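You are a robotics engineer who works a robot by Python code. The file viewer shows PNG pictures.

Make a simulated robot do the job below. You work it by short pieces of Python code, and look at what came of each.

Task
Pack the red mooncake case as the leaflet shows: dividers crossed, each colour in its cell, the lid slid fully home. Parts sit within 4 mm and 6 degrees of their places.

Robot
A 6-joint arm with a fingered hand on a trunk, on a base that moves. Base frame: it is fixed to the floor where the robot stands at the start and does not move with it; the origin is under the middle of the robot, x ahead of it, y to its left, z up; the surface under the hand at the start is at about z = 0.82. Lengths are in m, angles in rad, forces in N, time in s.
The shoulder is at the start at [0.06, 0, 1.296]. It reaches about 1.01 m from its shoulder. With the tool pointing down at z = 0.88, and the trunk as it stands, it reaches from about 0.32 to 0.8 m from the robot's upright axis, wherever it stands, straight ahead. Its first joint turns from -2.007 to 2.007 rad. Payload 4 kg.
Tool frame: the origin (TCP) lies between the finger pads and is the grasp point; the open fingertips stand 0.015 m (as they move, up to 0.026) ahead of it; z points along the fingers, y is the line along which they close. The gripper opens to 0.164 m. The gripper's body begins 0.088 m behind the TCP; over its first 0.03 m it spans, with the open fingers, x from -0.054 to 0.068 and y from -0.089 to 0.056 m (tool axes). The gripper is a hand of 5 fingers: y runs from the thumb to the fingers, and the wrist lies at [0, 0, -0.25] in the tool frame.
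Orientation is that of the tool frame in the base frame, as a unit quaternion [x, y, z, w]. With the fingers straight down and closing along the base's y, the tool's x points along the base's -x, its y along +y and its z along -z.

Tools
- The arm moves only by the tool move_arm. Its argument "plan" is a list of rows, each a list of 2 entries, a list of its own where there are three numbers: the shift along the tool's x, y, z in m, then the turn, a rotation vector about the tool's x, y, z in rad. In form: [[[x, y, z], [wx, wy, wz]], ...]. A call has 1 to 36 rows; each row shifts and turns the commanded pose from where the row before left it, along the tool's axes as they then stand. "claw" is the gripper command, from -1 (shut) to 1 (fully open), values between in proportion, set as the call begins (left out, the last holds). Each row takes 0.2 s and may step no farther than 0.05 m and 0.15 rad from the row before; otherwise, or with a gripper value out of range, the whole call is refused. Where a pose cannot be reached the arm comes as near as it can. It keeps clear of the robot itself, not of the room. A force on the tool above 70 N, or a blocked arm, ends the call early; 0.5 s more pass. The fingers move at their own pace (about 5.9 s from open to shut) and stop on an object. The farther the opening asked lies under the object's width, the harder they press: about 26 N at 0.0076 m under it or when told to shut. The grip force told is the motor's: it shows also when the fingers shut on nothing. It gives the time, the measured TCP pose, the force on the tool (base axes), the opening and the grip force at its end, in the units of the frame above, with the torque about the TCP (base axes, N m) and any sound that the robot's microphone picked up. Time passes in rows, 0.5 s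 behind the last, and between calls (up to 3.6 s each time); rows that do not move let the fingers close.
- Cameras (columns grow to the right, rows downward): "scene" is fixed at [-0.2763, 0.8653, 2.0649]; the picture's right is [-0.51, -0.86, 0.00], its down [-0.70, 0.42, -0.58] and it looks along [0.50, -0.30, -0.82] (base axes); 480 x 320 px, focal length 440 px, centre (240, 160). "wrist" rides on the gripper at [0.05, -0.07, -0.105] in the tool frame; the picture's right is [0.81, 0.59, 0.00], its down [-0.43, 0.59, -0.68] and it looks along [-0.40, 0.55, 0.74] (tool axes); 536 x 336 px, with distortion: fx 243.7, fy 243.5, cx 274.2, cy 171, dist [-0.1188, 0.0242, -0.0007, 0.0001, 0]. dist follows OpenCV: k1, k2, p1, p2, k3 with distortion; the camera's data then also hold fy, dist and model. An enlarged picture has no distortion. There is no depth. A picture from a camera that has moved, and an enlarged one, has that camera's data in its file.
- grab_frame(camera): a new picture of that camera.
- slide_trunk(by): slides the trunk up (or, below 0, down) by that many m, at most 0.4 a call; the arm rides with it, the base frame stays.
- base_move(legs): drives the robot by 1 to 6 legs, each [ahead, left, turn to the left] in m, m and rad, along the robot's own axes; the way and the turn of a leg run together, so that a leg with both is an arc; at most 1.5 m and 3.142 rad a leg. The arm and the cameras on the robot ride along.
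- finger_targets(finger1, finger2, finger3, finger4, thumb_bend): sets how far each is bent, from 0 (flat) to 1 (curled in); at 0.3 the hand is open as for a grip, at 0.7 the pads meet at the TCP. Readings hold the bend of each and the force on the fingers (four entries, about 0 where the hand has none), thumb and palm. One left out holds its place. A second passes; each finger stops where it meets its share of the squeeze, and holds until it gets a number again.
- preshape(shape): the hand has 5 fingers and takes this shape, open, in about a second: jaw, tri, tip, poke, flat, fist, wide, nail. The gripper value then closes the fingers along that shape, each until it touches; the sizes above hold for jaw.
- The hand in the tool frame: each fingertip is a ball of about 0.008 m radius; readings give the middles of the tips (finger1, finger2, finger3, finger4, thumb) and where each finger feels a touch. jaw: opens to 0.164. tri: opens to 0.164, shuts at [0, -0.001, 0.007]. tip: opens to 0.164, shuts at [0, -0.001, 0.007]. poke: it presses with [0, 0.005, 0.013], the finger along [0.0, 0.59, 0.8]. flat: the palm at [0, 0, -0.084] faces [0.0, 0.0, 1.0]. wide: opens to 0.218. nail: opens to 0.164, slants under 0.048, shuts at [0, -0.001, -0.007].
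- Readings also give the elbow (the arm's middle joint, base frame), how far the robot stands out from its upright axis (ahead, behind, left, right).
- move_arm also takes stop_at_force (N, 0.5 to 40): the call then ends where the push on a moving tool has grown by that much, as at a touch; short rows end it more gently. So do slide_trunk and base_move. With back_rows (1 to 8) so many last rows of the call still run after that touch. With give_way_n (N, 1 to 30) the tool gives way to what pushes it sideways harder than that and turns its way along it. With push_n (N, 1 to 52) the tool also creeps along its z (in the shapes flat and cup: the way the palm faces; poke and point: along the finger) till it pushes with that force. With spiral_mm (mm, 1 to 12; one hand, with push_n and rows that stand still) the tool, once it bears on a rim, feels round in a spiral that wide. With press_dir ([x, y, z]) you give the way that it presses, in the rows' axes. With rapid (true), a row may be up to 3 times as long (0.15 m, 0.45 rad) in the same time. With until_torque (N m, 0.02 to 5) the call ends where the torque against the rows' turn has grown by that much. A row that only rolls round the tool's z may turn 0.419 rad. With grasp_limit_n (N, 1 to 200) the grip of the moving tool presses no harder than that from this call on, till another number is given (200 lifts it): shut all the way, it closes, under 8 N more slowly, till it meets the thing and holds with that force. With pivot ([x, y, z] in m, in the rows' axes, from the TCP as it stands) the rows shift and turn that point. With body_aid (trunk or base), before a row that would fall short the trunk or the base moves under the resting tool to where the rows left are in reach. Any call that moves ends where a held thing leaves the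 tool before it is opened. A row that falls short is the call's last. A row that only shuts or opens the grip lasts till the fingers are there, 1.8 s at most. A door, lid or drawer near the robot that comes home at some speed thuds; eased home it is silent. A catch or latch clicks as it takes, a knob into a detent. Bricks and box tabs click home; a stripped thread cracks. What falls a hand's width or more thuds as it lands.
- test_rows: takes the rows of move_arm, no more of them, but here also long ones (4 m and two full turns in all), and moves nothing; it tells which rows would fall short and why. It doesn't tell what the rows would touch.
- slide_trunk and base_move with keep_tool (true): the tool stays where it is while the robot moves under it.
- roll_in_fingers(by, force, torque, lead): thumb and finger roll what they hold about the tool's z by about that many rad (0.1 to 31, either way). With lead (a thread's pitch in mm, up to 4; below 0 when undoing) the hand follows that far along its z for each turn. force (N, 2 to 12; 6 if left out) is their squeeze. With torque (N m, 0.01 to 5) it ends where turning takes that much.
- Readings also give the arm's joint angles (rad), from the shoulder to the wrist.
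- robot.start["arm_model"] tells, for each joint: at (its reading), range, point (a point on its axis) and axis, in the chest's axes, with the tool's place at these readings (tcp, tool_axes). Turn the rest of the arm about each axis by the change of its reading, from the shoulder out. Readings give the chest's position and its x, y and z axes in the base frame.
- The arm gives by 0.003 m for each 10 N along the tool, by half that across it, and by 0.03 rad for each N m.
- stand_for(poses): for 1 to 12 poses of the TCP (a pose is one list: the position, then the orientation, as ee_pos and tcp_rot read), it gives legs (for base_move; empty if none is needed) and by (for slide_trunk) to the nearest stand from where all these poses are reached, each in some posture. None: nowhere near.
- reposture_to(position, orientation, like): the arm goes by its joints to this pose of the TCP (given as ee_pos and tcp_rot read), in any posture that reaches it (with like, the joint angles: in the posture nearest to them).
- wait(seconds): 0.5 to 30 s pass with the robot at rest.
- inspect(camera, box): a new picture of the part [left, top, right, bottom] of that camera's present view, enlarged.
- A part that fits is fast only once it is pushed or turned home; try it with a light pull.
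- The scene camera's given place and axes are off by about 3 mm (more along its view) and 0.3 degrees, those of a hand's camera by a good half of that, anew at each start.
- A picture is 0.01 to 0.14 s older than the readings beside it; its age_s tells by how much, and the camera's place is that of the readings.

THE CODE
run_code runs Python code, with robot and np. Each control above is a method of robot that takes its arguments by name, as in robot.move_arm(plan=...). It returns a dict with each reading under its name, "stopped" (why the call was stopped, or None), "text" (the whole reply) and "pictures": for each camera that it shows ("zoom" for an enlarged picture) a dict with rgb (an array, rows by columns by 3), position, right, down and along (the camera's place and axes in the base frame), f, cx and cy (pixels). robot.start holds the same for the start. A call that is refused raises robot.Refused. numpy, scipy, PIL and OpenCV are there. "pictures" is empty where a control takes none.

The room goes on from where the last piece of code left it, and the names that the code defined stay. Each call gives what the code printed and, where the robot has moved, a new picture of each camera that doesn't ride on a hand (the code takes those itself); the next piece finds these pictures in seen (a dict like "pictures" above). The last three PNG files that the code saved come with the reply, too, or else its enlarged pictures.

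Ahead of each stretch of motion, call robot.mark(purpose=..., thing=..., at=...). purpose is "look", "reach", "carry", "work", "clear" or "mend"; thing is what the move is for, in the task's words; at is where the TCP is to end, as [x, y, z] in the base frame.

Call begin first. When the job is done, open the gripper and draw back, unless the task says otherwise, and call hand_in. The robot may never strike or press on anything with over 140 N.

Request:
begin()

```text
The code runs in /workdir/runs/start0.
time: 0.0
ee_pos: [0.3862, 0.2402, 1.0897]
tcp_rot: [-0.001, 1.0, -0.001, -0.001]
force: [1.0, 0.0, -0.6]
ft_torque: [-0.01, 0.0, -0.03]
finger_gap: 0.1643
finger_force: 0.0
shape: jaw
bend: [0.3, 0.3, 0.3, 0.3, 0.3]
finger forces: [0.0, 0.0, 0.0, 0.0, 0.0, 0.1]
fingertips: [[0.0856, -0.0282, 0.0069], [0.0527, 0.0731, 0.007], [-0.0533, 0.0726, 0.0071], [-0.0851, -0.0281, 0.0066], [0.0003, -0.0899, 0.0074]]
joint angles: [-0.632, 0.23, 0.0, 2.231, 0.002, 0.681, -0.941]
elbow: [0.1546, 0.0705, 1.6302]
trunk travel left (down, up): [-0.824, 0.166]
robot x, y, heading: [0.0022, -0.0042, -0.0]
stands out: [0.483, 0.308, 0.325, 0.308]
chest position: [0.0012, 0.0027, 1.2971]
chest axes: [[1.0, 0.0, -0.0008], [0.0, 1.0, -0.0017], [0.0008, 0.0017, 1.0]]
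at 0 s; pictures: scene
```

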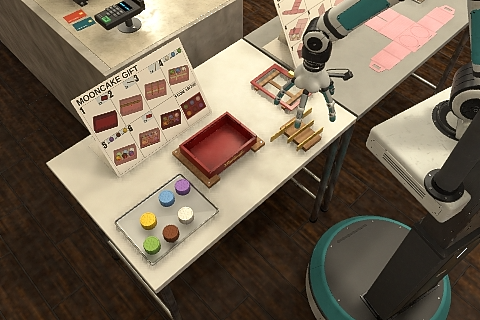

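```python
from PIL import Image
print(robot.start.keys())
print(robot.start['arm_model'])
def sv(im,name):
    Image.fromarray(im).save(name)
r=robot.inspect(camera='scene',box=[60,30,220,180])
z=r['pictures']['zoom']; print(z['rgb'].shape,{k:v for k,v in z.items() if k!='rgb'})
sv(z['rgb'],'leaf.png')
r=robot.inspect(camera='scene',box=[240,55,340,160])
z2=r['pictures']['zoom']; sv(z2['rgb'],'rack.png')
r=robot.inspect(camera='scene',box=[165,100,275,195])
z3=r['pictures']['zoom']; sv(z3['rgb'],'case.png')
```

```text
dict_keys(['stopped', 'text', 'time', 'ee_pos', 'tcp_rot', 'force', 'ft_torque', 'finger_gap', 'finger_force', 'shape', 'bend', 'finger forces', 'fingertips', 'joint angles', 'elbow', 'trunk travel left (down, up)', 'robot x, y, heading', 'stands out', 'chest position', 'chest axes', 'pictures', 'arm_model'])
{'at': [-0.63111, 0.22986, 0.0, 2.23036, 0.00087, 0.68085, -0.94038], 'range': [[-1.95477, 1.95477], [-0.31416, 2.70526], [0.0, 0.0], [0.03491, 2.56563], [-2.86234, 2.86234], [-1.41372, 1.41372], [-3.00197, 3.00197]], 'point': [[0.0591, -0.002, -0.0996], [0.059, -0.0022, 0.0004], [0.0784, 0.0119, 0.1035], [0.1543, 0.0671, 0.3352], [0.2445, 0.1331, 0.2594], [0.3845, 0.2356, 0.0462], [0.3846, 0.2358, -0.0238]], 'axis': [[0.0008, 0.0017, -1.0], [-0.59, 0.8074, 0.0009], [0.0, 0.0, 0.0], [-0.59, 0.8074, 0.0009], [0.5092, 0.373, -0.7757], [-0.5895, 0.8078, 0.0015], [0.0008, 0.0024, -1.0]], 'slides': [False, False, False, False, False, False, False], 'tcp': [0.3847, 0.2363, -0.2038], 'tool_axes': [[-1.0, 0.0, -0.0008], [0.0, 1.0, 0.0024], [0.0008, 0.0024, -1.0]]}
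(320, 480, 3) {'position': array([-0.2763,  0.8653,  2.0649]), 'right': array([-0.5117, -0.8592,  0.    ]), 'down': array([-0.7014,  0.4177, -0.5775]), 'along': array([ 0.4962, -0.2955, -0.8164]), 'f': 937.8, 'cx': 453.3, 'cy': 277.3, 'age_s': 0.041}
at 0 s; pictures: leaf.png, rack.png, case.png
```

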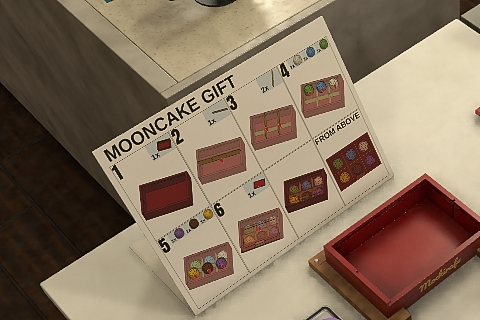

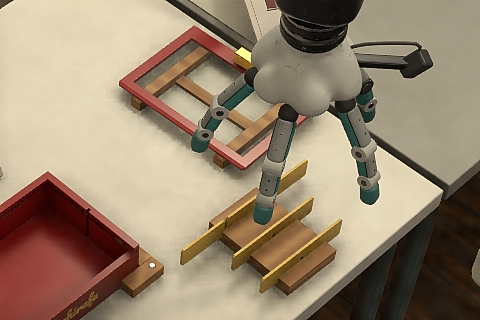

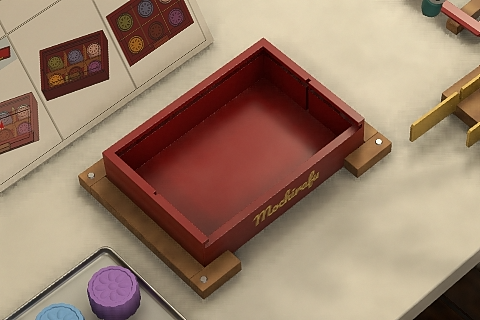

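```python
def zoom(cam,box,name=None,up=2):
    r=robot.inspect(camera=cam,box=box)
    z=r['pictures']['zoom']
    if name:
        im=Image.fromarray(z['rgb']); im=im.resize((im.width*up,im.height*up),Image.LANCZOS); im.save(name)
    return z
a=zoom('scene',[78,75,158,140],'l1.png')
b=zoom('scene',[135,40,215,130],'l2.png')
c=zoom('scene',[95,110,180,175],'l3.png')
```

```text
at 0 s; pictures: l1.png, l2.png, l3.png
```

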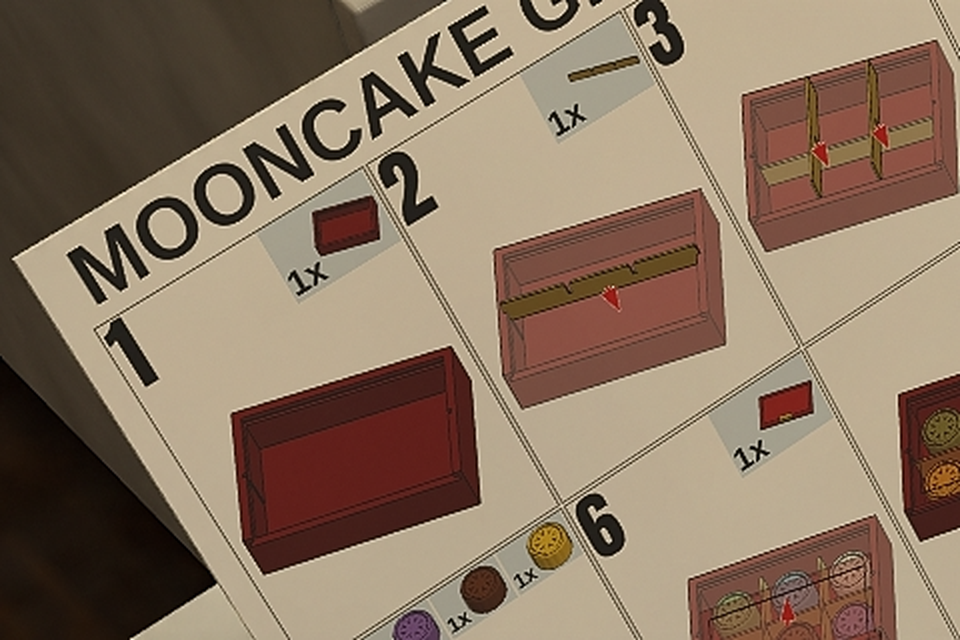

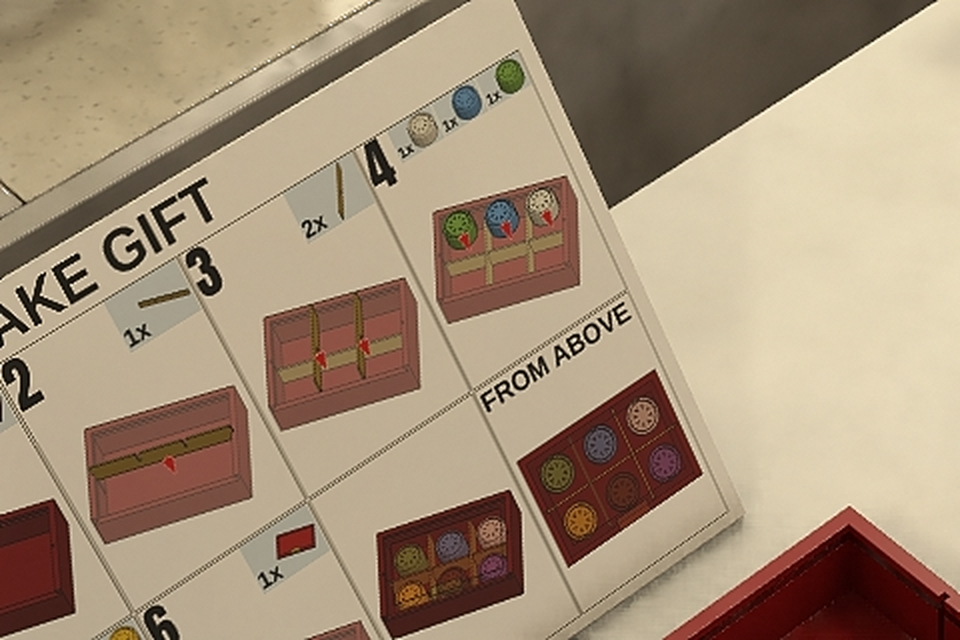

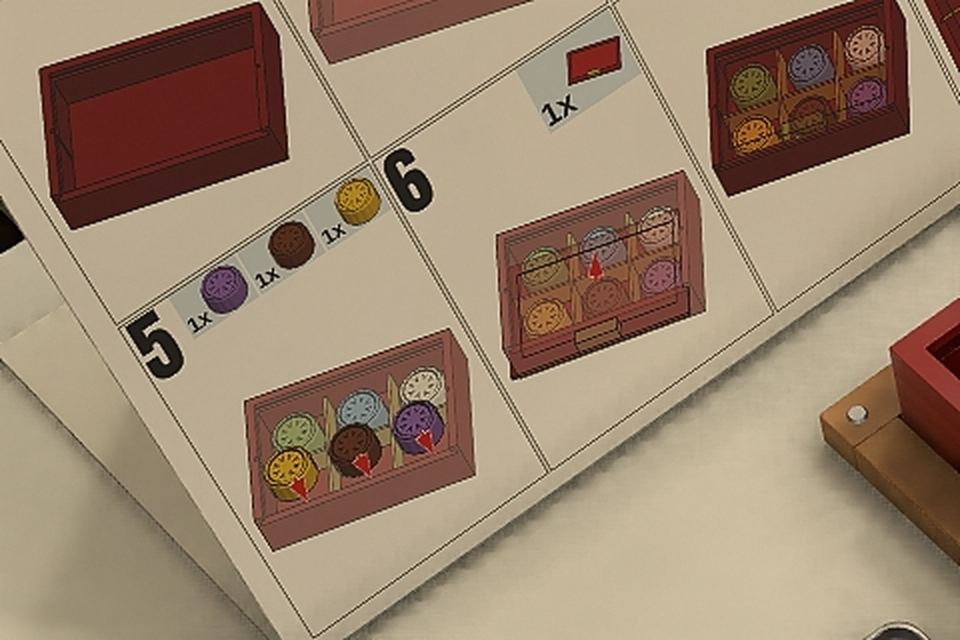

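```python
w0=robot.grab_frame(camera='wrist')['pictures']['wrist']
print({k:v for k,v in w0.items() if k!='rgb'})
def svu(im,name,up=2):
    im=Image.fromarray(im); im.resize((im.width*up,im.height*up),Image.LANCZOS).save(name)
svu(w0['rgb'],'w0.png')
zr=zoom('scene',[258,105,338,158],'z1.png')
zl=zoom('scene',[240,58,320,112],'z2.png')
```

```text
{'position': array([0.3346, 0.1712, 1.1937]), 'right': array([-0.8091,  0.5877,  0.0011]), 'down': array([0.4329, 0.5946, 0.6774]), 'along': array([ 0.3975,  0.5487, -0.7355]), 'f': 243.7, 'cx': 274.2, 'cy': 171.0, 'fy': 243.5, 'dist': array([-1.188e-01,  2.420e-02, -7.000e-04,  1.000e-04,  0.000e+00]), 'model': 'radial', 'age_s': 0.042}
at 0 s; pictures: w0.png, z1.png, z2.png
```

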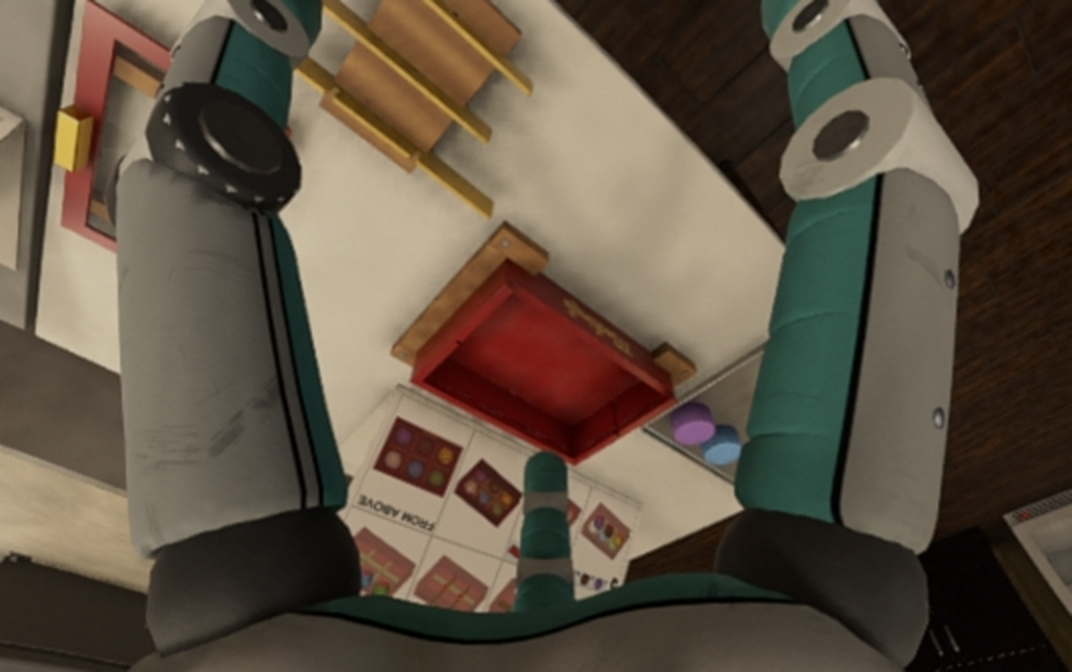

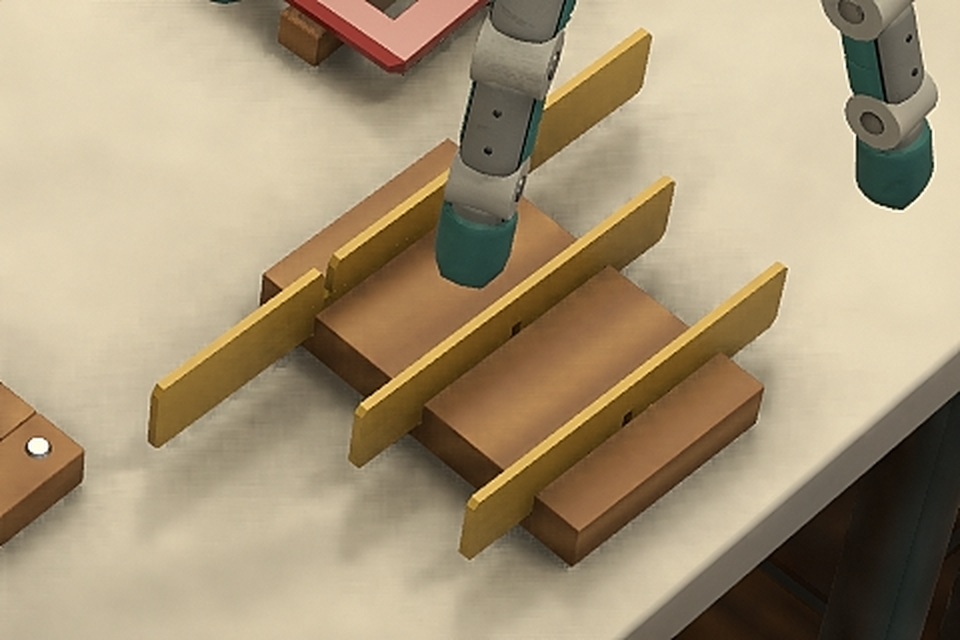

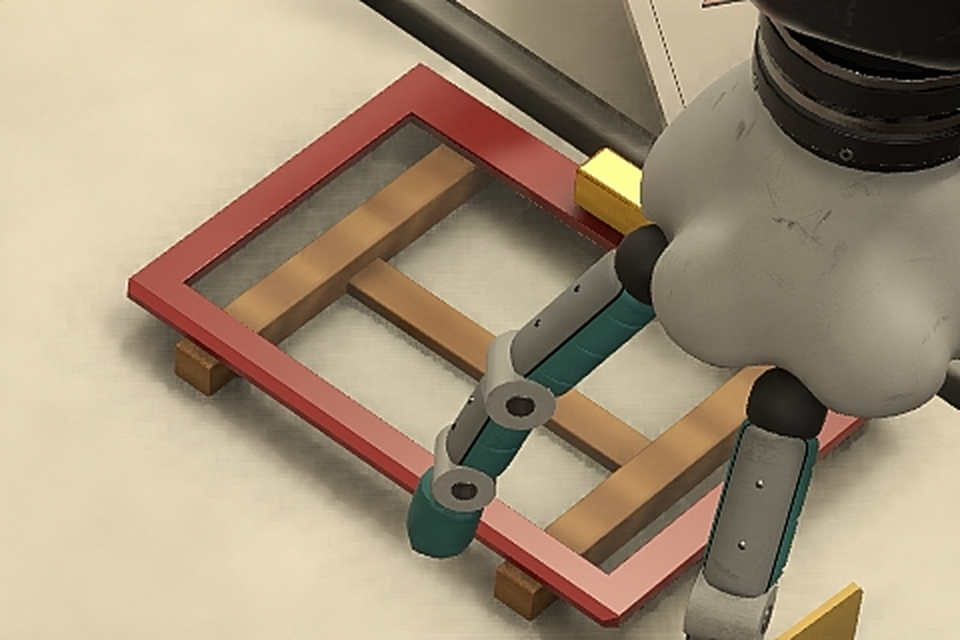

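```python
zc1=zoom('scene',[168,135,248,188],'z1.png')
zc2=zoom('scene',[195,105,275,158],'z2.png')
zk=zoom('scene',[110,170,230,265],'z3.png')
```

```text
at 0 s; pictures: z1.png, z2.png, z3.png
```

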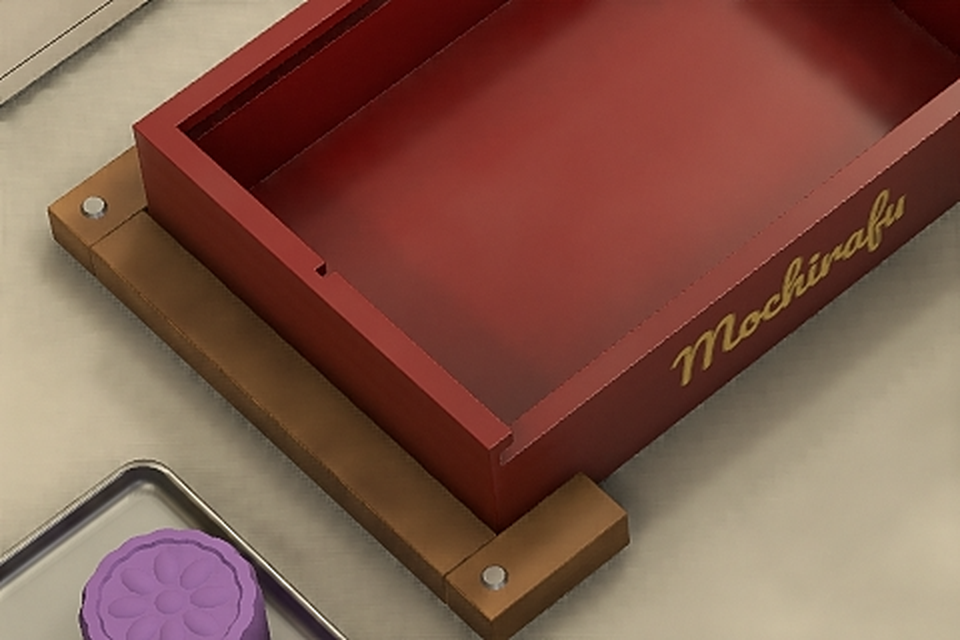

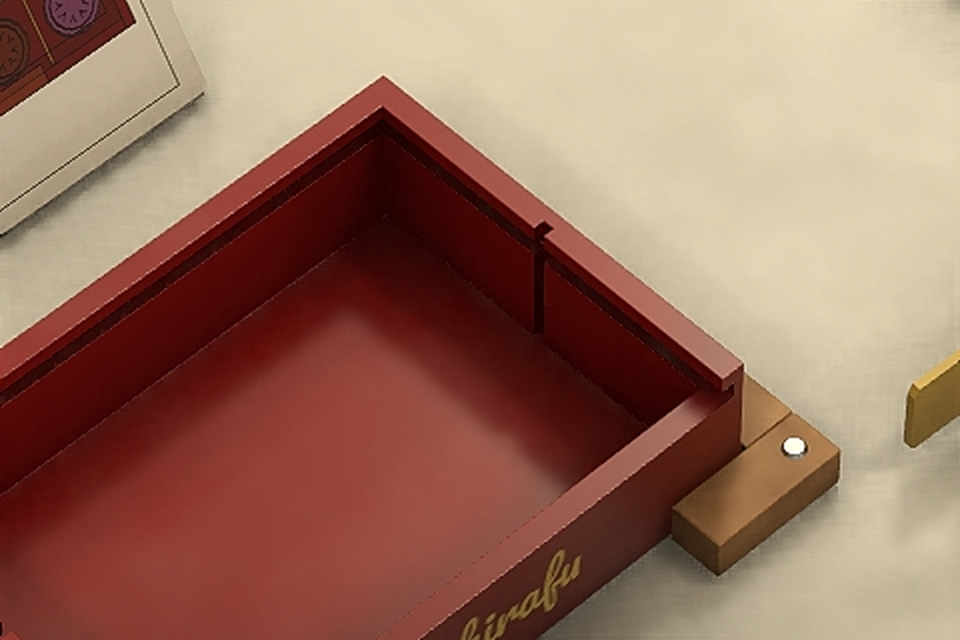

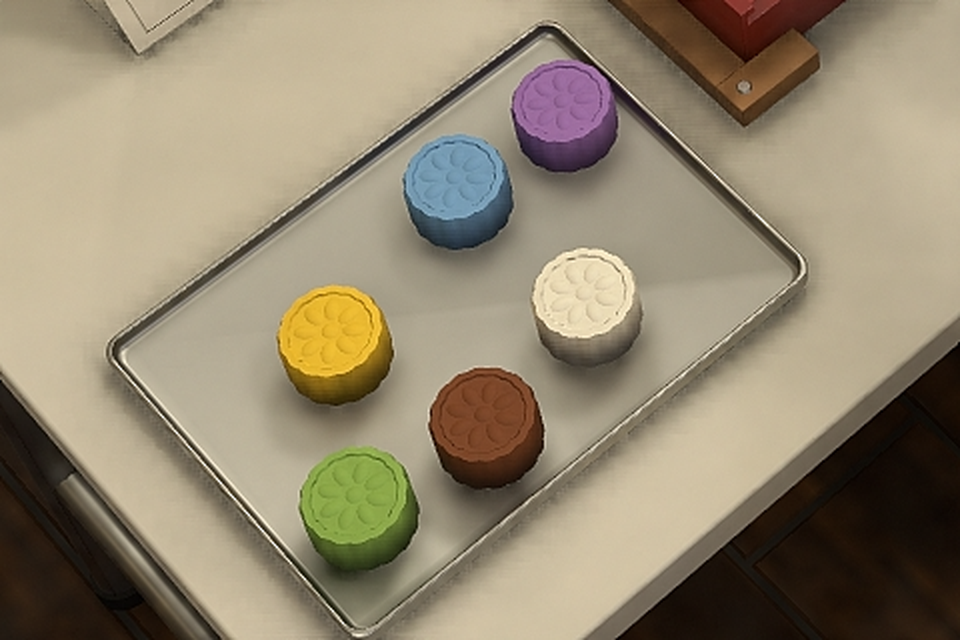

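```python
wc=zoom('wrist',[185,105,365,240],'z1.png')
wr=zoom('wrist',[140,0,290,115],'z2.png')
wl=zoom('wrist',[10,0,160,135],'z3.png')
for z in (wc,wr,wl): print(z['rgb'].shape,{k:v for k,v in z.items() if k!='rgb'})
def ray(z,u,v,up=2):
    # u,v in upscaled picture
    x=(u+0.5)/up-0.5; y=(v+0.5)/up-0.5
    if 'dist' in z and z['dist'] is not None and np.any(z['dist']):
        import cv2
        K=np.array([[z['f'],0,z['cx']],[0,z.get('fy',z['f']),z['cy']],[0,0,1]])
        p=cv2.undistortPoints(np.array([[[x,y]]],float),K,np.array(z['dist']))[0,0]
    else:
        p=[(x+0.5-z['cx'])/z['f'],(y+0.5-z['cy'])/z.get('fy',z['f'])]
    d=z['right']*p[0]+z['down']*p[1]+z['along']
    return np.array(z['position']),d/np.linalg.norm(d)
def onz(z,u,v,h,up=2):
    o,d=ray(z,u,v,up); return o+d*(h-o[2])/d[2]
def tri(*obs):
    A=np.zeros((3,3));b=np.zeros(3);R=[]
    for ob in obs:
        o,d=ray(*ob);P=np.eye(3)-np.outer(d,d);A+=P;b+=P@o;R.append((o,P))
    p=np.linalg.solve(A,b)
    return p,[round(float(np.linalg.norm(P@(p-o))),4) for o,P in R]
def proj(z,p,up=2):
    d=np.array(p)-z['position']; w=d@z['along']
    return np.array([(d@z['right']/w*z['f']+z['cx'])*up-0.5,(d@z['down']/w*z.get('fy',z['f'])+z['cy'])*up-0.5])
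np.set_printoptions(precision=4,suppress=True)
```

```text
(332, 536, 3) {'position': array([0.3346, 0.1712, 1.1937]), 'right': array([-0.8091,  0.5877,  0.0011]), 'down': array([0.4329, 0.5946, 0.6774]), 'along': array([ 0.3975,  0.5487, -0.7355]), 'f': 583.3, 'cx': 265.9, 'cy': 161.9, 'age_s': 0.042}
(332, 536, 3) {'position': array([0.3346, 0.1712, 1.1937]), 'right': array([-0.8091,  0.5877,  0.0011]), 'down': array([0.4329, 0.5946, 0.6774]), 'along': array([ 0.3975,  0.5487, -0.7355]), 'f': 613.7, 'cx': 432.7, 'cy': 473.7, 'age_s': 0.042}
(332, 536, 3) {'position': array([0.3346, 0.1712, 1.1937]), 'right': array([-0.8091,  0.5877,  0.0011]), 'down': array([0.4329, 0.5946, 0.6774]), 'along': array([ 0.3975,  0.5487, -0.7355]), 'f': 497.7, 'cx': 662.3, 'cy': 407.4, 'age_s': 0.042}
at 0 s; pictures: z1.png, z2.png, z3.png
```

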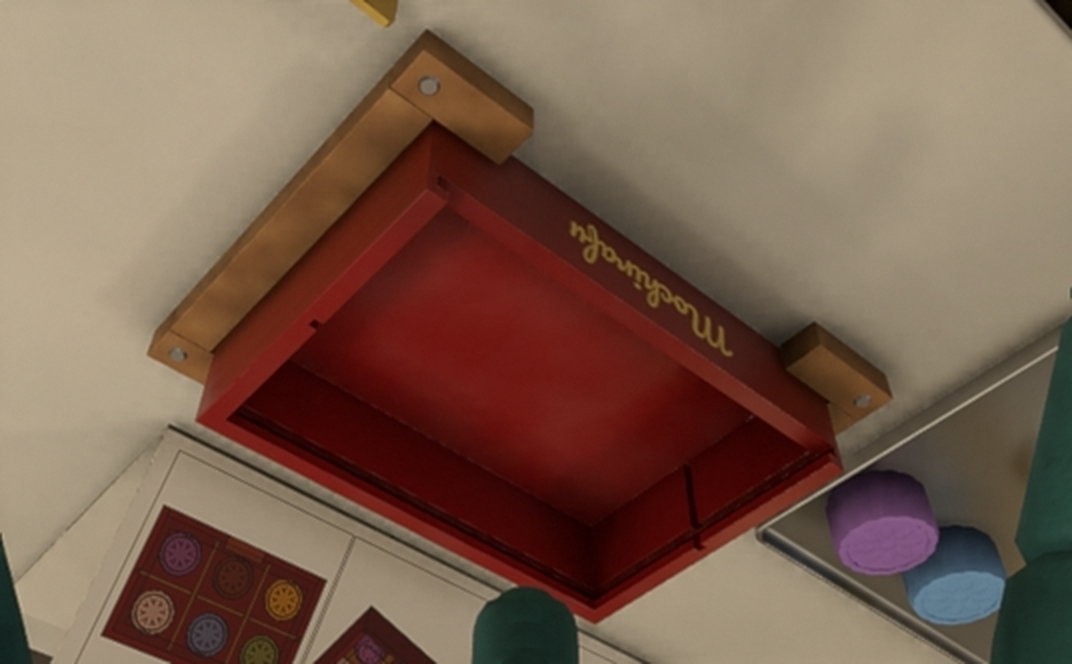

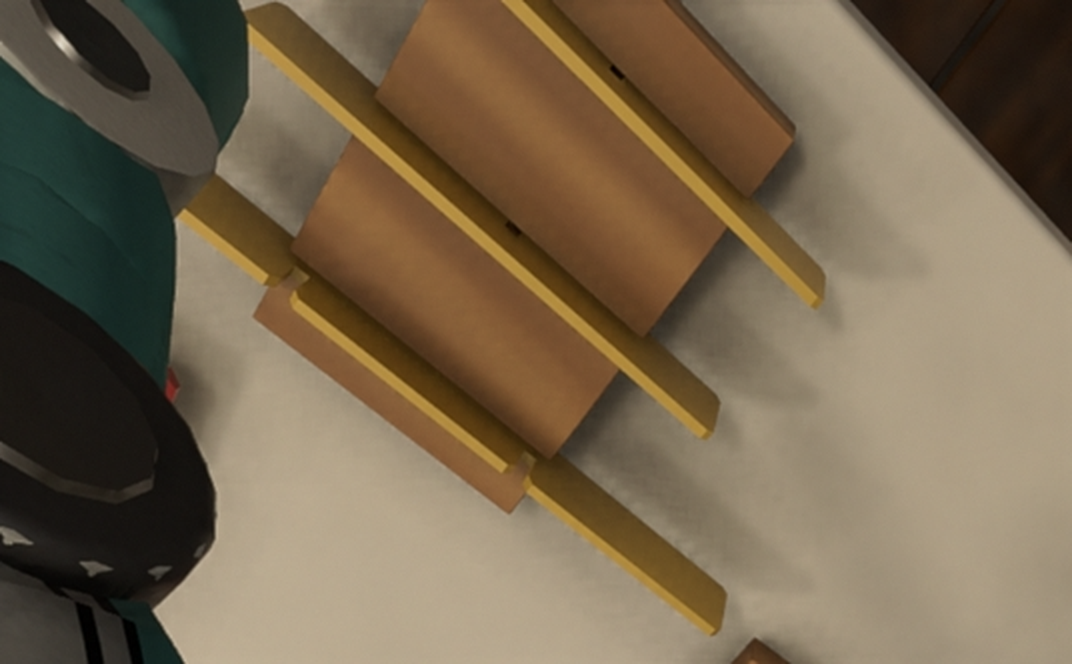

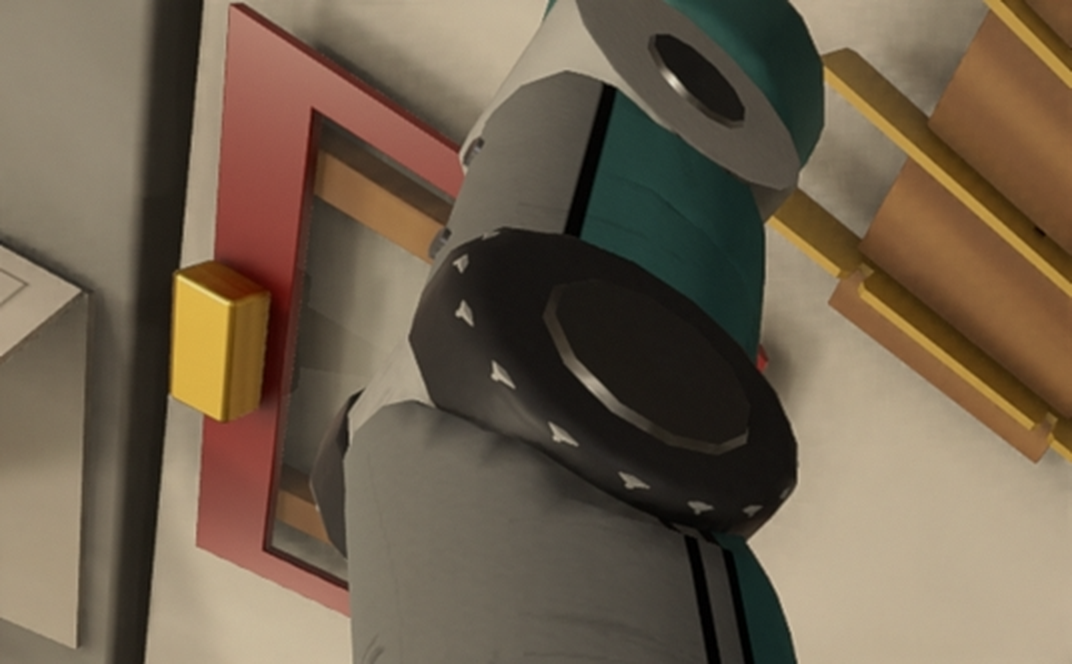

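```python
P={}
def T(n,*o):
    p,e=tri(*o);P[n]=p;print(n,p,e)
T('case back-left top',(zc1,133,125),(wc,596,624))
T('case back-right top',(zc2,384,75),(wc,196,419))
T('case front-right top',(zc2,743,364),(wc,429,189))
T('case front-left top',(zc1,494,448),(wc,843,471))
T('screw FR',(zc2,794,446),(wc,429,86))
T('screw FL',(zc1,494,576),(wc,863,402))
T('floor BR',(zc2,386,216),(wc,292,362))
T('groove R top',(zc2,547,226),(wc,313,322))
T('groove L top',(zc1,320,272),(wc,701,547))
T('long top L',(zr,158,387),(wr,712,633))
T('s1 top L',(zr,361,405),(wr,705,436))
T('s2 top L',(zr,474,498),(wr,815,306))
T('s1 top R',(zr,669,178),(wr,246,16))
T('rack corner',(zr,578,531),(wr,794,140))
T('rack corner2',(zr,426,406),(wr,646,337))
T('rack corner3',(zr,316,318),(wr,551,459))
T('rack corner4',(zr,611,266),(wr,376,97))
T('lid far handle corner',(zl,421,64),(wl,197,545))
T('lid window corner',(zl,412,113),(wl,264,549))
T('purple top',(zk,563,101),(wc,888,546))
T('blue top',(zk,457,177),(wc,958,597))
```

```text
case back-left top [0.5972 0.5829 0.881 ] [0.0029, 0.0029]
case back-right top [0.6456 0.3689 0.8816] [0.0041, 0.0041]
case front-right top [0.4971 0.3353 0.8846] [0.0031, 0.0031]
case front-left top [0.4499 0.5474 0.882 ] [0.0019, 0.0019]
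screw FR [0.4886 0.3216 0.8472] [0.0029, 0.0029]
screw FL [0.4366 0.5569 0.8432] [0.002, 0.002]
floor BR [0.6154 0.3852 0.8557] [0.0054, 0.0054]
groove R top [0.5702 0.3571 0.8831] [0.0034, 0.0034]
groove L top [0.5257 0.5606 0.8802] [0.0028, 0.0028]
long top L [0.4772 0.2888 0.8662] [0.0028, 0.0028]
s1 top L [0.4398 0.2437 0.8701] [0.0026, 0.0026]
s2 top L [0.3965 0.2355 0.8709] [0.0015, 0.0015]
s1 top R [0.4573 0.1225 0.8799] [0.003, 0.003]
rack corner [0.3816 0.2075 0.8537] [0.0013, 0.0013]
rack corner2 [0.4402 0.2191 0.8538] [0.0021, 0.0021]
rack corner3 [0.4846 0.2272 0.8514] [0.0026, 0.0026]
rack corner4 [0.4528 0.1449 0.8591] [0.0016, 0.0016]
lid far handle corner [0.8001 0.0612 0.841 ] [0.0048, 0.0048]
lid window corner [0.7806 0.0774 0.8417] [0.005, 0.005]
purple top [0.4653 0.6392 0.8579] [0.0017, 0.0017]
blue top [0.4546 0.7008 0.8565] [0.0011, 0.0011]
at 0 s; pictures: none, as the robot has not moved
```

```python
s0=robot.start['pictures']['scene']
for n,(u,v) in dict(FL=(156,290),FR=(357,118),BL=(46,160),BR=(243,39)).items(): print(n,onz(s0,u,v,0.825,1))
for n,(u,v) in dict(purple=(563,101),blue=(457,177),white=(585,291),yellow=(332,331),brown=(484,414),green=(355,495)).items(): print(n,onz(zk,u,v,0.857))
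zh=zoom('scene',[265,72,345,125],'z1.png')
zb=zoom('scene',[140,100,480,320],'z2.png')
zt=zoom('wrist',[230,205,320,262],'z3.png')
```

```text
FL [0.2072 0.8549 0.825 ]
FR [ 0.4164 -0.0535  0.825 ]
BL [0.8173 0.9915 0.825 ]
BR [1.0131 0.08   0.825 ]
purple [0.4679 0.6391 0.857 ]
blue [0.4555 0.7009 0.857 ]
white [0.3702 0.6763 0.857 ]
yellow [0.4109 0.7848 0.857 ]
brown [0.3377 0.7432 0.857 ]
green [0.3313 0.809  0.857 ]
at 0 s; pictures: z1.png, z2.png, z3.png
```

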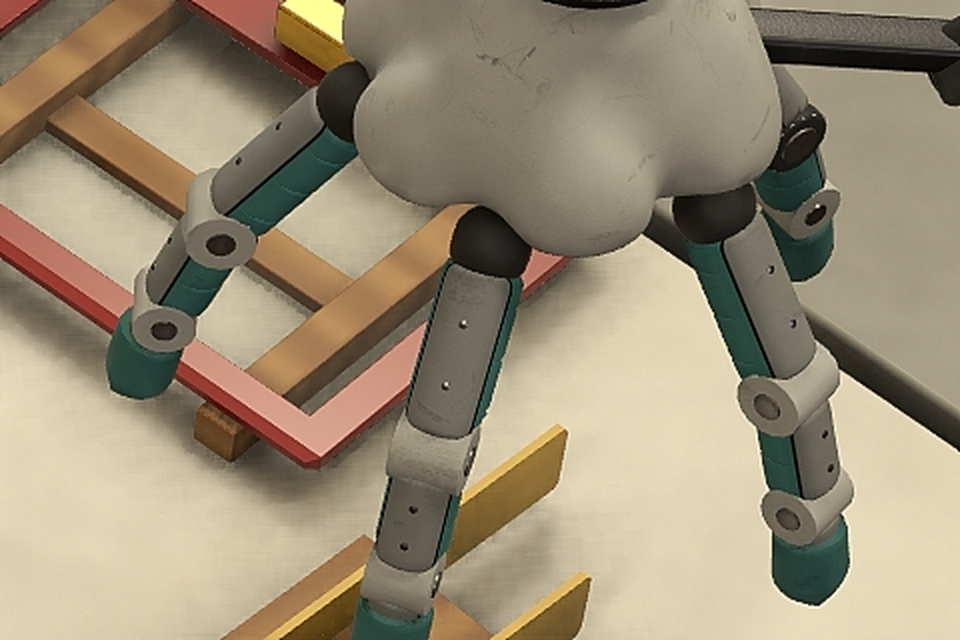

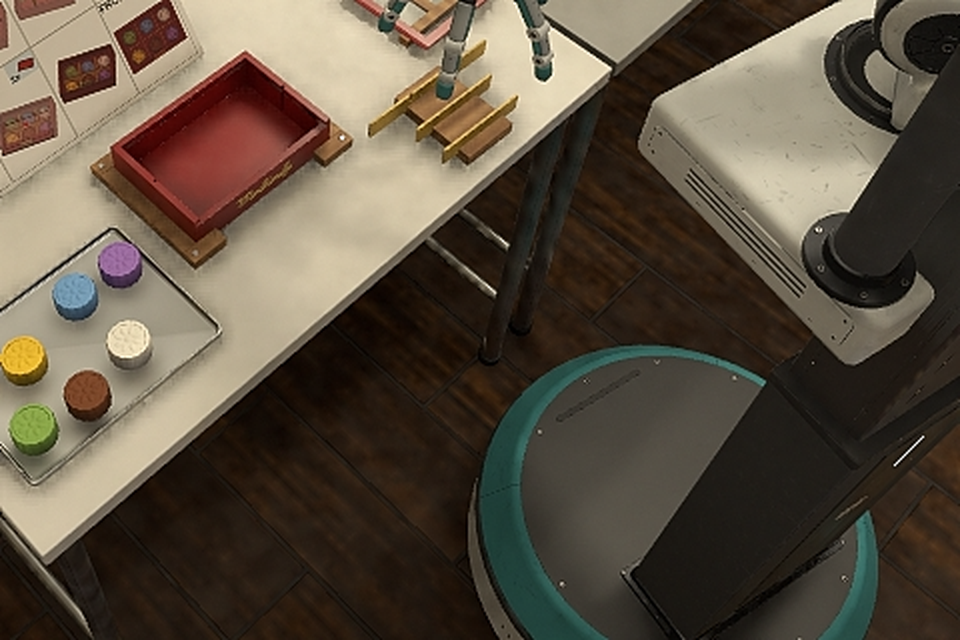

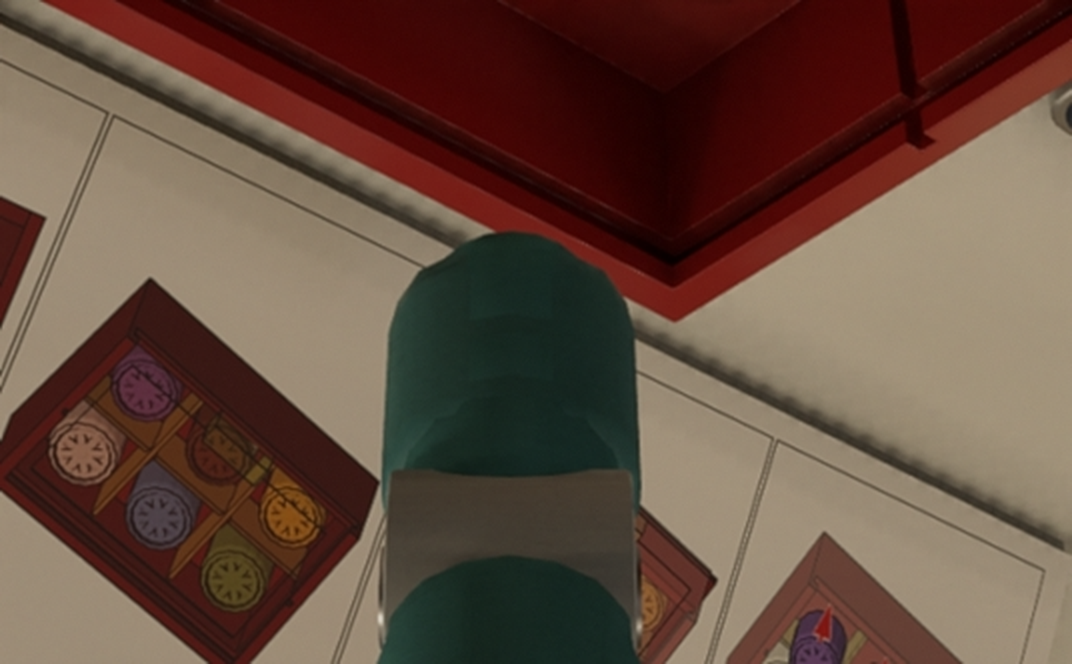

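```python
from scipy.spatial.transform import Rotation as Rot
st=robot.start
R0=Rot.from_quat(st['tcp_rot']).as_matrix(); p0=np.array(st['ee_pos'])
print(st['tcp_rot'],st['ee_pos'])
for t in st['fingertips']:
    p=p0+R0@np.array(t); print(p,proj(zh,p),proj(zr,p),proj(zt,p))
print(zt['f'],zh['f'])
print(repr(w0['right']),w0['right'].tolist(),w0['position'].tolist())
def Rdown(yaw):
    # yaw=0: tool y along +y
    return Rot.from_euler('z',yaw).as_matrix()@np.diag([-1.,1,-1])
def pose(p,yaw): return list(map(float,p))+list(map(float,Rot.from_matrix(Rdown(yaw)).as_quat()))
d=np.radians
ps=[pose([0.49,0.19,0.86],d(-80)),pose([0.41,0.17,0.86],d(-80)),pose([0.547,0.459,0.86],d(-77)),pose([0.33,0.81,0.85],0),pose([0.41,0.785,0.85],0),pose([0.70,0.05,0.86],d(13)),pose([0.33,0.41,0.88],d(-77))]
print(robot.stand_for(poses=ps)['text'])
for n,(u,v) in dict(c1=(655,103),c2=(845,0)).items():
    for h in (1.1,1.15,1.2): print(n,onz(zb,u,v,h))
print(onz(zb,489,358,0),onz(zb,521,328,0))
```

```text
[-0.001, 1.0, -0.001, -0.001] [0.3862, 0.2402, 1.0897]
[0.3006 0.2118 1.083 ] [795.9492 602.0517] [879.9492 206.0517] [ 2080.8265 -2372.1777]
[0.3333 0.3132 1.0827] [375.4801 678.8765] [459.4801 282.8765] [1977.4392 -234.5241]
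[0.4393 0.3129 1.0823] [132.6874 397.2782] [216.6874   1.2782] [504.402  353.1077]
[0.4713 0.2123 1.083 ] [389.1359 168.5691] [ 473.1359 -227.4309] [-971.8406 -234.6144]
[0.3861 0.1503 1.0825] [782.09   287.4571] [ 866.09   -108.5429] [-1103.8126 -2358.4378]
1368.7 2637.6
array([-0.8091,  0.5877,  0.0011]) [-0.8091, 0.5877, 0.0011] [0.3346, 0.1712, 1.1937]
legs: [[0.15, 0.3, 0.0]]
by: 0.1
c1 [0.2083 0.1422 1.1   ]
c1 [0.1832 0.1797 1.15  ]
c1 [0.1581 0.2171 1.2   ]
c2 [ 0.2135 -0.1253  1.1   ]
c2 [ 0.1882 -0.0739  1.15  ]
c2 [ 0.1628 -0.0226  1.2   ]
[ 0.449  -0.0144  0.    ] [ 0.4693 -0.1038  0.    ]
at 0 s; pictures: scene
```

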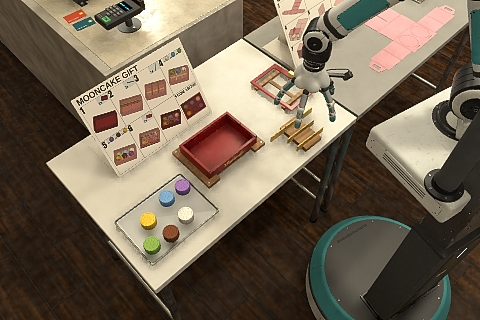

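```python
from scipy.optimize import least_squares
def camR(z): 
    M=np.array([z['right'],z['down'],z['along']]).T
    U,_,Vt=np.linalg.svd(M); return U@Vt
def corr(z,dl,dv=None):
    R=camR(z); z2=dict(z)
    p=np.array(z['position'])+R@dl[:3]; R=R@Rot.from_rotvec(dl[3:]).as_matrix()
    if dv is not None:
        p=p+dv[:3]; R=Rot.from_rotvec(dv[3:]).as_matrix()@R
    z2['position']=p; z2['right'],z2['down'],z2['along']=R.T
    return z2
pts=dict(
cBL=[(zc1,133,125),(wc,596,624)],cBR=[(zc2,384,75),(wc,196,419)],cFR=[(zc2,743,364),(wc,429,189)],cFL=[(zc1,494,448),(wc,843,471)],
sFR=[(zc2,794,446),(wc,429,86)],sFL=[(zc1,494,576),(wc,863,402)],
lL=[(zr,158,387),(wr,712,633)],s1L=[(zr,361,405),(wr,705,436)],s2L=[(zr,474,498),(wr,815,306)],
r1=[(zr,578,531),(wr,794,140)],r2=[(zr,426,406),(wr,646,337)],r3=[(zr,316,318),(wr,551,459)],r4=[(zr,611,266),(wr,376,97)],
l1=[(zl,421,64),(wl,197,545)],l2=[(zl,412,113),(wl,264,549)])
def isscene(z): return z['position'][2]>2
tips=[p0+R0@np.array(t) for t in st['fingertips']]
def res(x):
    ds,dw=x[:6],x[6:12]; r=[]; Q={}
    for n,o in pts.items():
        oo=[(corr(z,ds if isscene(z) else dw),u,v) for z,u,v in o]
        p,_=tri(*oo); Q[n]=p
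        for z,u,v in oo: r+=list((proj(z,p)-[u,v])/1.5)
    for grp in (['cBL','cBR','cFR','cFL'],['sFR','sFL'],['r1','r2','r3','r4'],['lL','s1L','s2L']):
        h=np.array([Q[g][2] for g in grp]); r+=list((h-h.mean())/0.0006)
    for z,i,uv in ((zh,0,(812,572)),(zh,2,(141,367)),(zr,1,(475,252))):
        r+=list((proj(corr(z,ds),tips[i])-uv)/6)
    r+=list(ds/[.003,.003,.005,.005,.005,.005])+list(dw/[.0017,.0017,.003,.003,.003,.003])
    res.Q=Q
    return np.array(r)
s=least_squares(res,np.zeros(12),x_scale=0.001); print(s.x,s.cost); res(s.x)
for n,p in res.Q.items(): print(n,p)
DS,DW=s.x[:6],s.x[6:]
zz=corr(zr,DS);h=res.Q['lL'][2]
for a,b in (((158,387),(646,31)),((361,405),(669,178)),((474,498),(782,264))):
    A,B=onz(zz,*a,h),onz(zz,*b,h); print(A,B,(A+B)/2,np.linalg.norm(A-B),np.degrees(np.arctan2(*(A-B)[1::-1])))
```

```text
[-0.0013  0.0025  0.0023 -0.003  -0.0015  0.0047 -0.0007  0.001   0.0005
 -0.0007  0.0003 -0.0018] 8.872630505812639
cBL [0.5981 0.5873 0.8774]
cBR [0.6472 0.3723 0.8767]
cFR [0.4994 0.3392 0.8768]
cFL [0.4505 0.5526 0.8774]
sFR [0.4913 0.3254 0.838 ]
sFL [0.4373 0.5623 0.838 ]
lL [0.4802 0.2921 0.8562]
s1L [0.4432 0.2462 0.8577]
s2L [0.3992 0.2379 0.8578]
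r1 [0.3844 0.2091 0.8388]
r2 [0.4442 0.2209 0.8396]
r3 [0.4891 0.2292 0.8384]
r4 [0.4597 0.1431 0.8392]
l1 [0.7949 0.066  0.8418]
l2 [0.7771 0.0815 0.8412]
[0.4802 0.2921 0.8562] [0.5185 0.0893 0.8562] [0.4993 0.1907 0.8562] 0.20638804038402664 100.69153475168915
[0.4443 0.2455 0.8562] [0.4676 0.1182 0.8562] [0.4559 0.1819 0.8562] 0.12939574418981445 100.34885491280404
[0.4    0.237  0.8562] [0.4236 0.1095 0.8562] [0.4118 0.1733 0.8562] 0.12967668085572506 100.51657400591532
at 0 s; pictures: none, as the robot has not moved
```

```python
last=dict(robot.start)
def upd(r):
    global last
    if 'ee_pos' in r: last=r
    return r
def cur(): return np.array(last['ee_pos']),Rot.from_quat(last['tcp_rot']).as_matrix()
def yawof(R): return np.degrees(np.arctan2(-R[0,1],R[1,1]))
def show(r=None):
    r=r or last; p,R=np.array(r['ee_pos']),Rot.from_quat(r['tcp_rot']).as_matrix()
    print('t',r['time'],'stop',r['stopped'],'p',p,'yaw %.2f'%yawof(R),'z',R[:,2],'F',r['force'],'T',r['ft_torque'],'gap',r['finger_gap'],'ff',r['finger_force'],r['finger forces'])
    for l in r['text'].split('\n'):
        if any(k in l.lower() for k in ('sound','touch','click','thud','heard','went')): print('   ',l)
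def rows_from(poses,p=None,R=None):
    if p is None: p,R=cur()
    rows=[]
    for q,S in poses:
        rows.append([list(map(float,R.T@(q-p))),list(map(float,Rot.from_matrix(R.T@S).as_rotvec()))]); p,R=q,S
    return rows
def path(way,R1=None,step=0.04,astep=0.13,rad=0.03,rot=(0,1),p=None,R=None):
    # polyline with rounded corners, eased; turn spread over the part rot of the way
    if p is None: p,R=cur()
    if R1 is None: R1=R
    W=[p]+[np.array(w,float) for w in way]; D=[W[0]]
    for i in range(1,len(W)-1):
        a,b=W[i-1]-W[i],W[i+1]-W[i]; la,lb=np.linalg.norm(a),np.linalg.norm(b)
        A=W[i]+a/la*min(rad,la/2);B=W[i]+b/lb*min(rad,lb/2)
        D+=[(1-t)**2*A+2*t*(1-t)*W[i]+t*t*B for t in np.linspace(0,1,12)]
    D.append(W[-1]);D=np.array(D); S=np.r_[0,np.cumsum(np.linalg.norm(np.diff(D,axis=0),axis=1))]
    w=Rot.from_matrix(R.T@R1).as_rotvec()
    for n in range(1,80):
        t=np.arange(n)+0.5; v=np.minimum(1,np.minimum(t,n-t)/2.5); u=np.r_[0,np.cumsum(v)/v.sum()]
        a=np.clip((u-rot[0])/(rot[1]-rot[0]),0,1)
        if np.diff(u).max()*S[-1]<=step and np.diff(a).max()*np.linalg.norm(w)<=astep: break
    return [(np.array([np.interp(ui*S[-1],S,D[:,k]) for k in range(3)]),R@Rot.from_rotvec(w*ai).as_matrix()) for ui,ai in zip(u[1:],a[1:])]
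def go(way,R1=None,step=0.04,astep=0.13,rad=0.03,rot=(0,1),**kw):
    rows=rows_from(path(way,R1,step,astep,rad,rot))
    r=upd(robot.move_arm(plan=rows,**kw)); print(len(rows),'rows',end=' '); show(r); return r
def claw(g): return float(2*g/0.164-1)
robot.mark(purpose='reach',thing='long divider',at=[0.4993,0.1907,0.86])
upd(robot.preshape(shape='tri')); print(last['fingertips'],last['bend'])
r=go([[0.4993,0.1907,0.98],[0.4993,0.1907,0.92]],Rdown(d(-79.5)),step=0.02,astep=0.1,rad=0.06,rot=(0,0.85),claw=claw(0.028))
print(r['text']); print(r['pictures'].keys())
```

```text
[[0.1125, -0.0355, -0.0106], [0.0527, 0.0731, 0.007], [-0.0533, 0.0726, 0.0071], [-0.1122, -0.0356, -0.0101], [0.0003, -0.0899, 0.0074]] [0.0, 0.3, 0.3, 0.0, 0.24]
19 rows t 5.8 stop None p [0.4986 0.1876 0.9209] yaw -79.61 z [ 0.0015 -0.0013 -1.    ] F [0.0, 0.3, 0.6] T [-0.02, 0.01, 0.03] gap 0.0289 ff 0.1 [0.2, 0.1, 0.0, 0.0, 0.1, 0.1]
time: 5.8
ee_pos: [0.4986, 0.1876, 0.9209]
tcp_rot: [0.64, 0.768, 0.0, 0.001]
force: [0.0, 0.3, 0.6]
ft_torque: [-0.02, 0.01, 0.03]
finger_gap: 0.0289
finger_force: 0.1
shape: tri
bend: [0.0, 0.63, 0.63, 0.0, 0.63]
finger forces: [0.2, 0.1, 0.0, 0.0, 0.1, 0.1]
fingertips: [[0.1125, -0.0355, -0.0106], [0.0132, 0.0168, 0.007], [-0.0129, 0.0175, 0.0071], [-0.1119, -0.0375, -0.0104], [0.0002, -0.0225, 0.0065]]
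joint angles: [-0.403, 0.763, 0.0, 1.955, -0.003, 0.421, 0.227]
elbow: [0.3072, 0.1072, 1.5245]
joints allow a turn about the tool's z of: [2.793, -3.142]
trunk travel left (down, up): [-0.824, 0.166]
robot x, y, heading: [0.0022, -0.0042, -0.0]
stands out: [0.561, 0.308, 0.308, 0.308]
chest position: [0.001, 0.0019, 1.2952]
chest axes: [[1.0, 0.0, -0.0015], [0.0, 1.0, -0.0017], [0.0015, 0.0017, 1.0]]
dict_keys([])
at 6 s; pictures: scene
```

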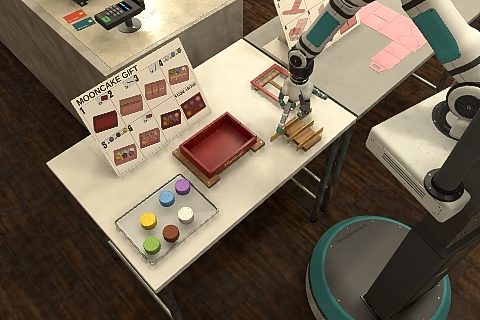

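```python
def wrist(name='w.png'):
    w=robot.grab_frame(camera='wrist')['pictures']['wrist']; svu(w['rgb'],name); return w
st1=last
w1=wrist()
w1a=zoom('wrist',[170,0,380,130],'z1.png')
s1=zoom('scene',[258,100,338,153],'z2.png')
print({k:v for k,v in w1.items() if k!='rgb'})
```

```text
{'position': array([0.42  , 0.2247, 1.0241]), 'right': array([ 0.4324,  0.9017, -0.    ]), 'down': array([ 0.6616, -0.3172,  0.6795]), 'along': array([ 0.6127, -0.2938, -0.7337]), 'f': 243.7, 'cx': 274.2, 'cy': 171.0, 'fy': 243.5, 'dist': array([-0.1188,  0.0242, -0.0007,  0.0001,  0.    ]), 'model': 'radial', 'age_s': 0.044}
at 6 s; pictures: w.png, z1.png, z2.png
```

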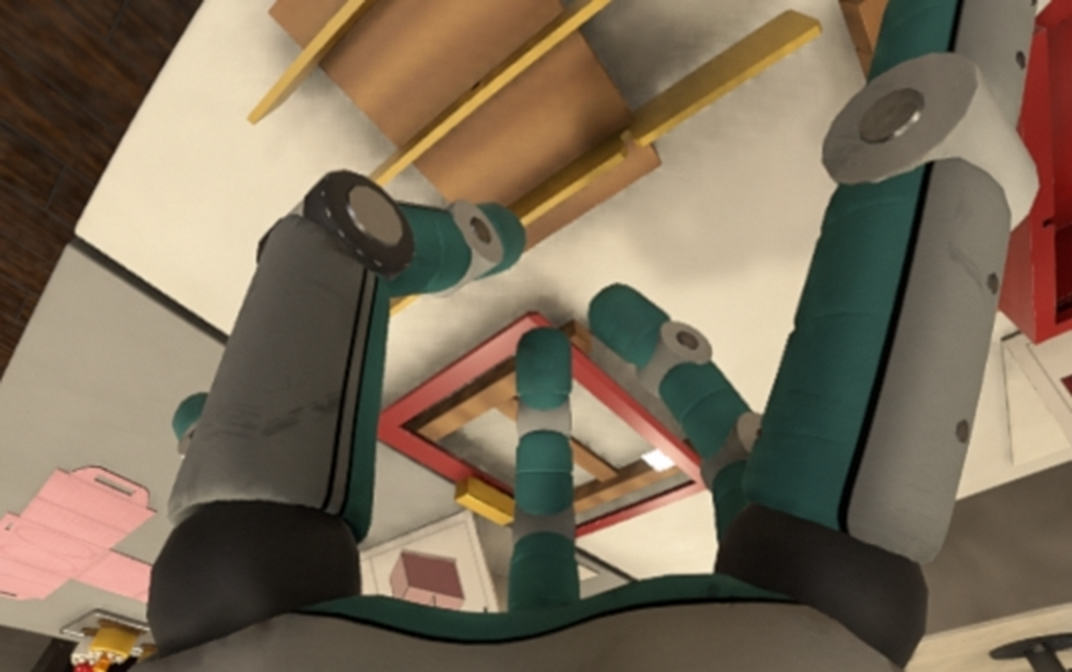

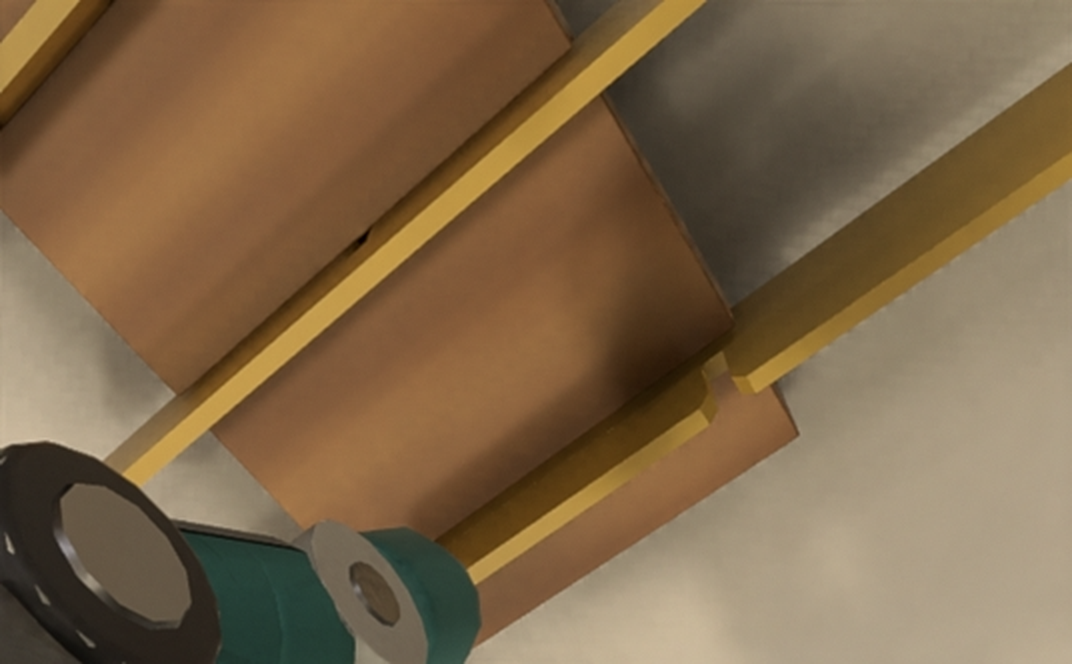

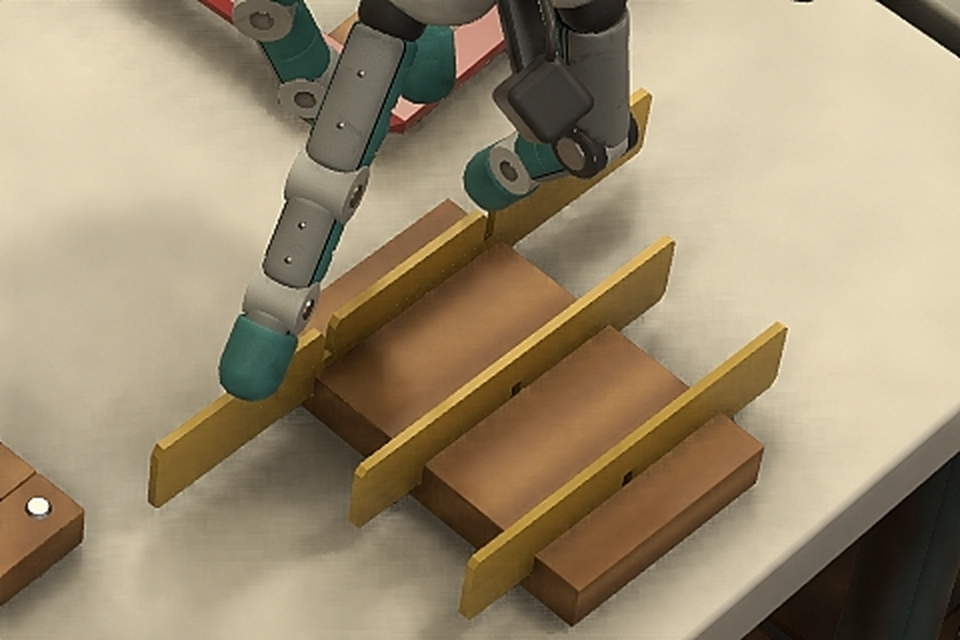

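```python
w1b=zoom('wrist',[295,0,425,90],'z1.png')
w1c=zoom('wrist',[180,145,365,275],'z2.png')
w1d=zoom('wrist',[105,0,235,95],'z3.png')
```

```text
at 6 s; pictures: z1.png, z2.png, z3.png
```

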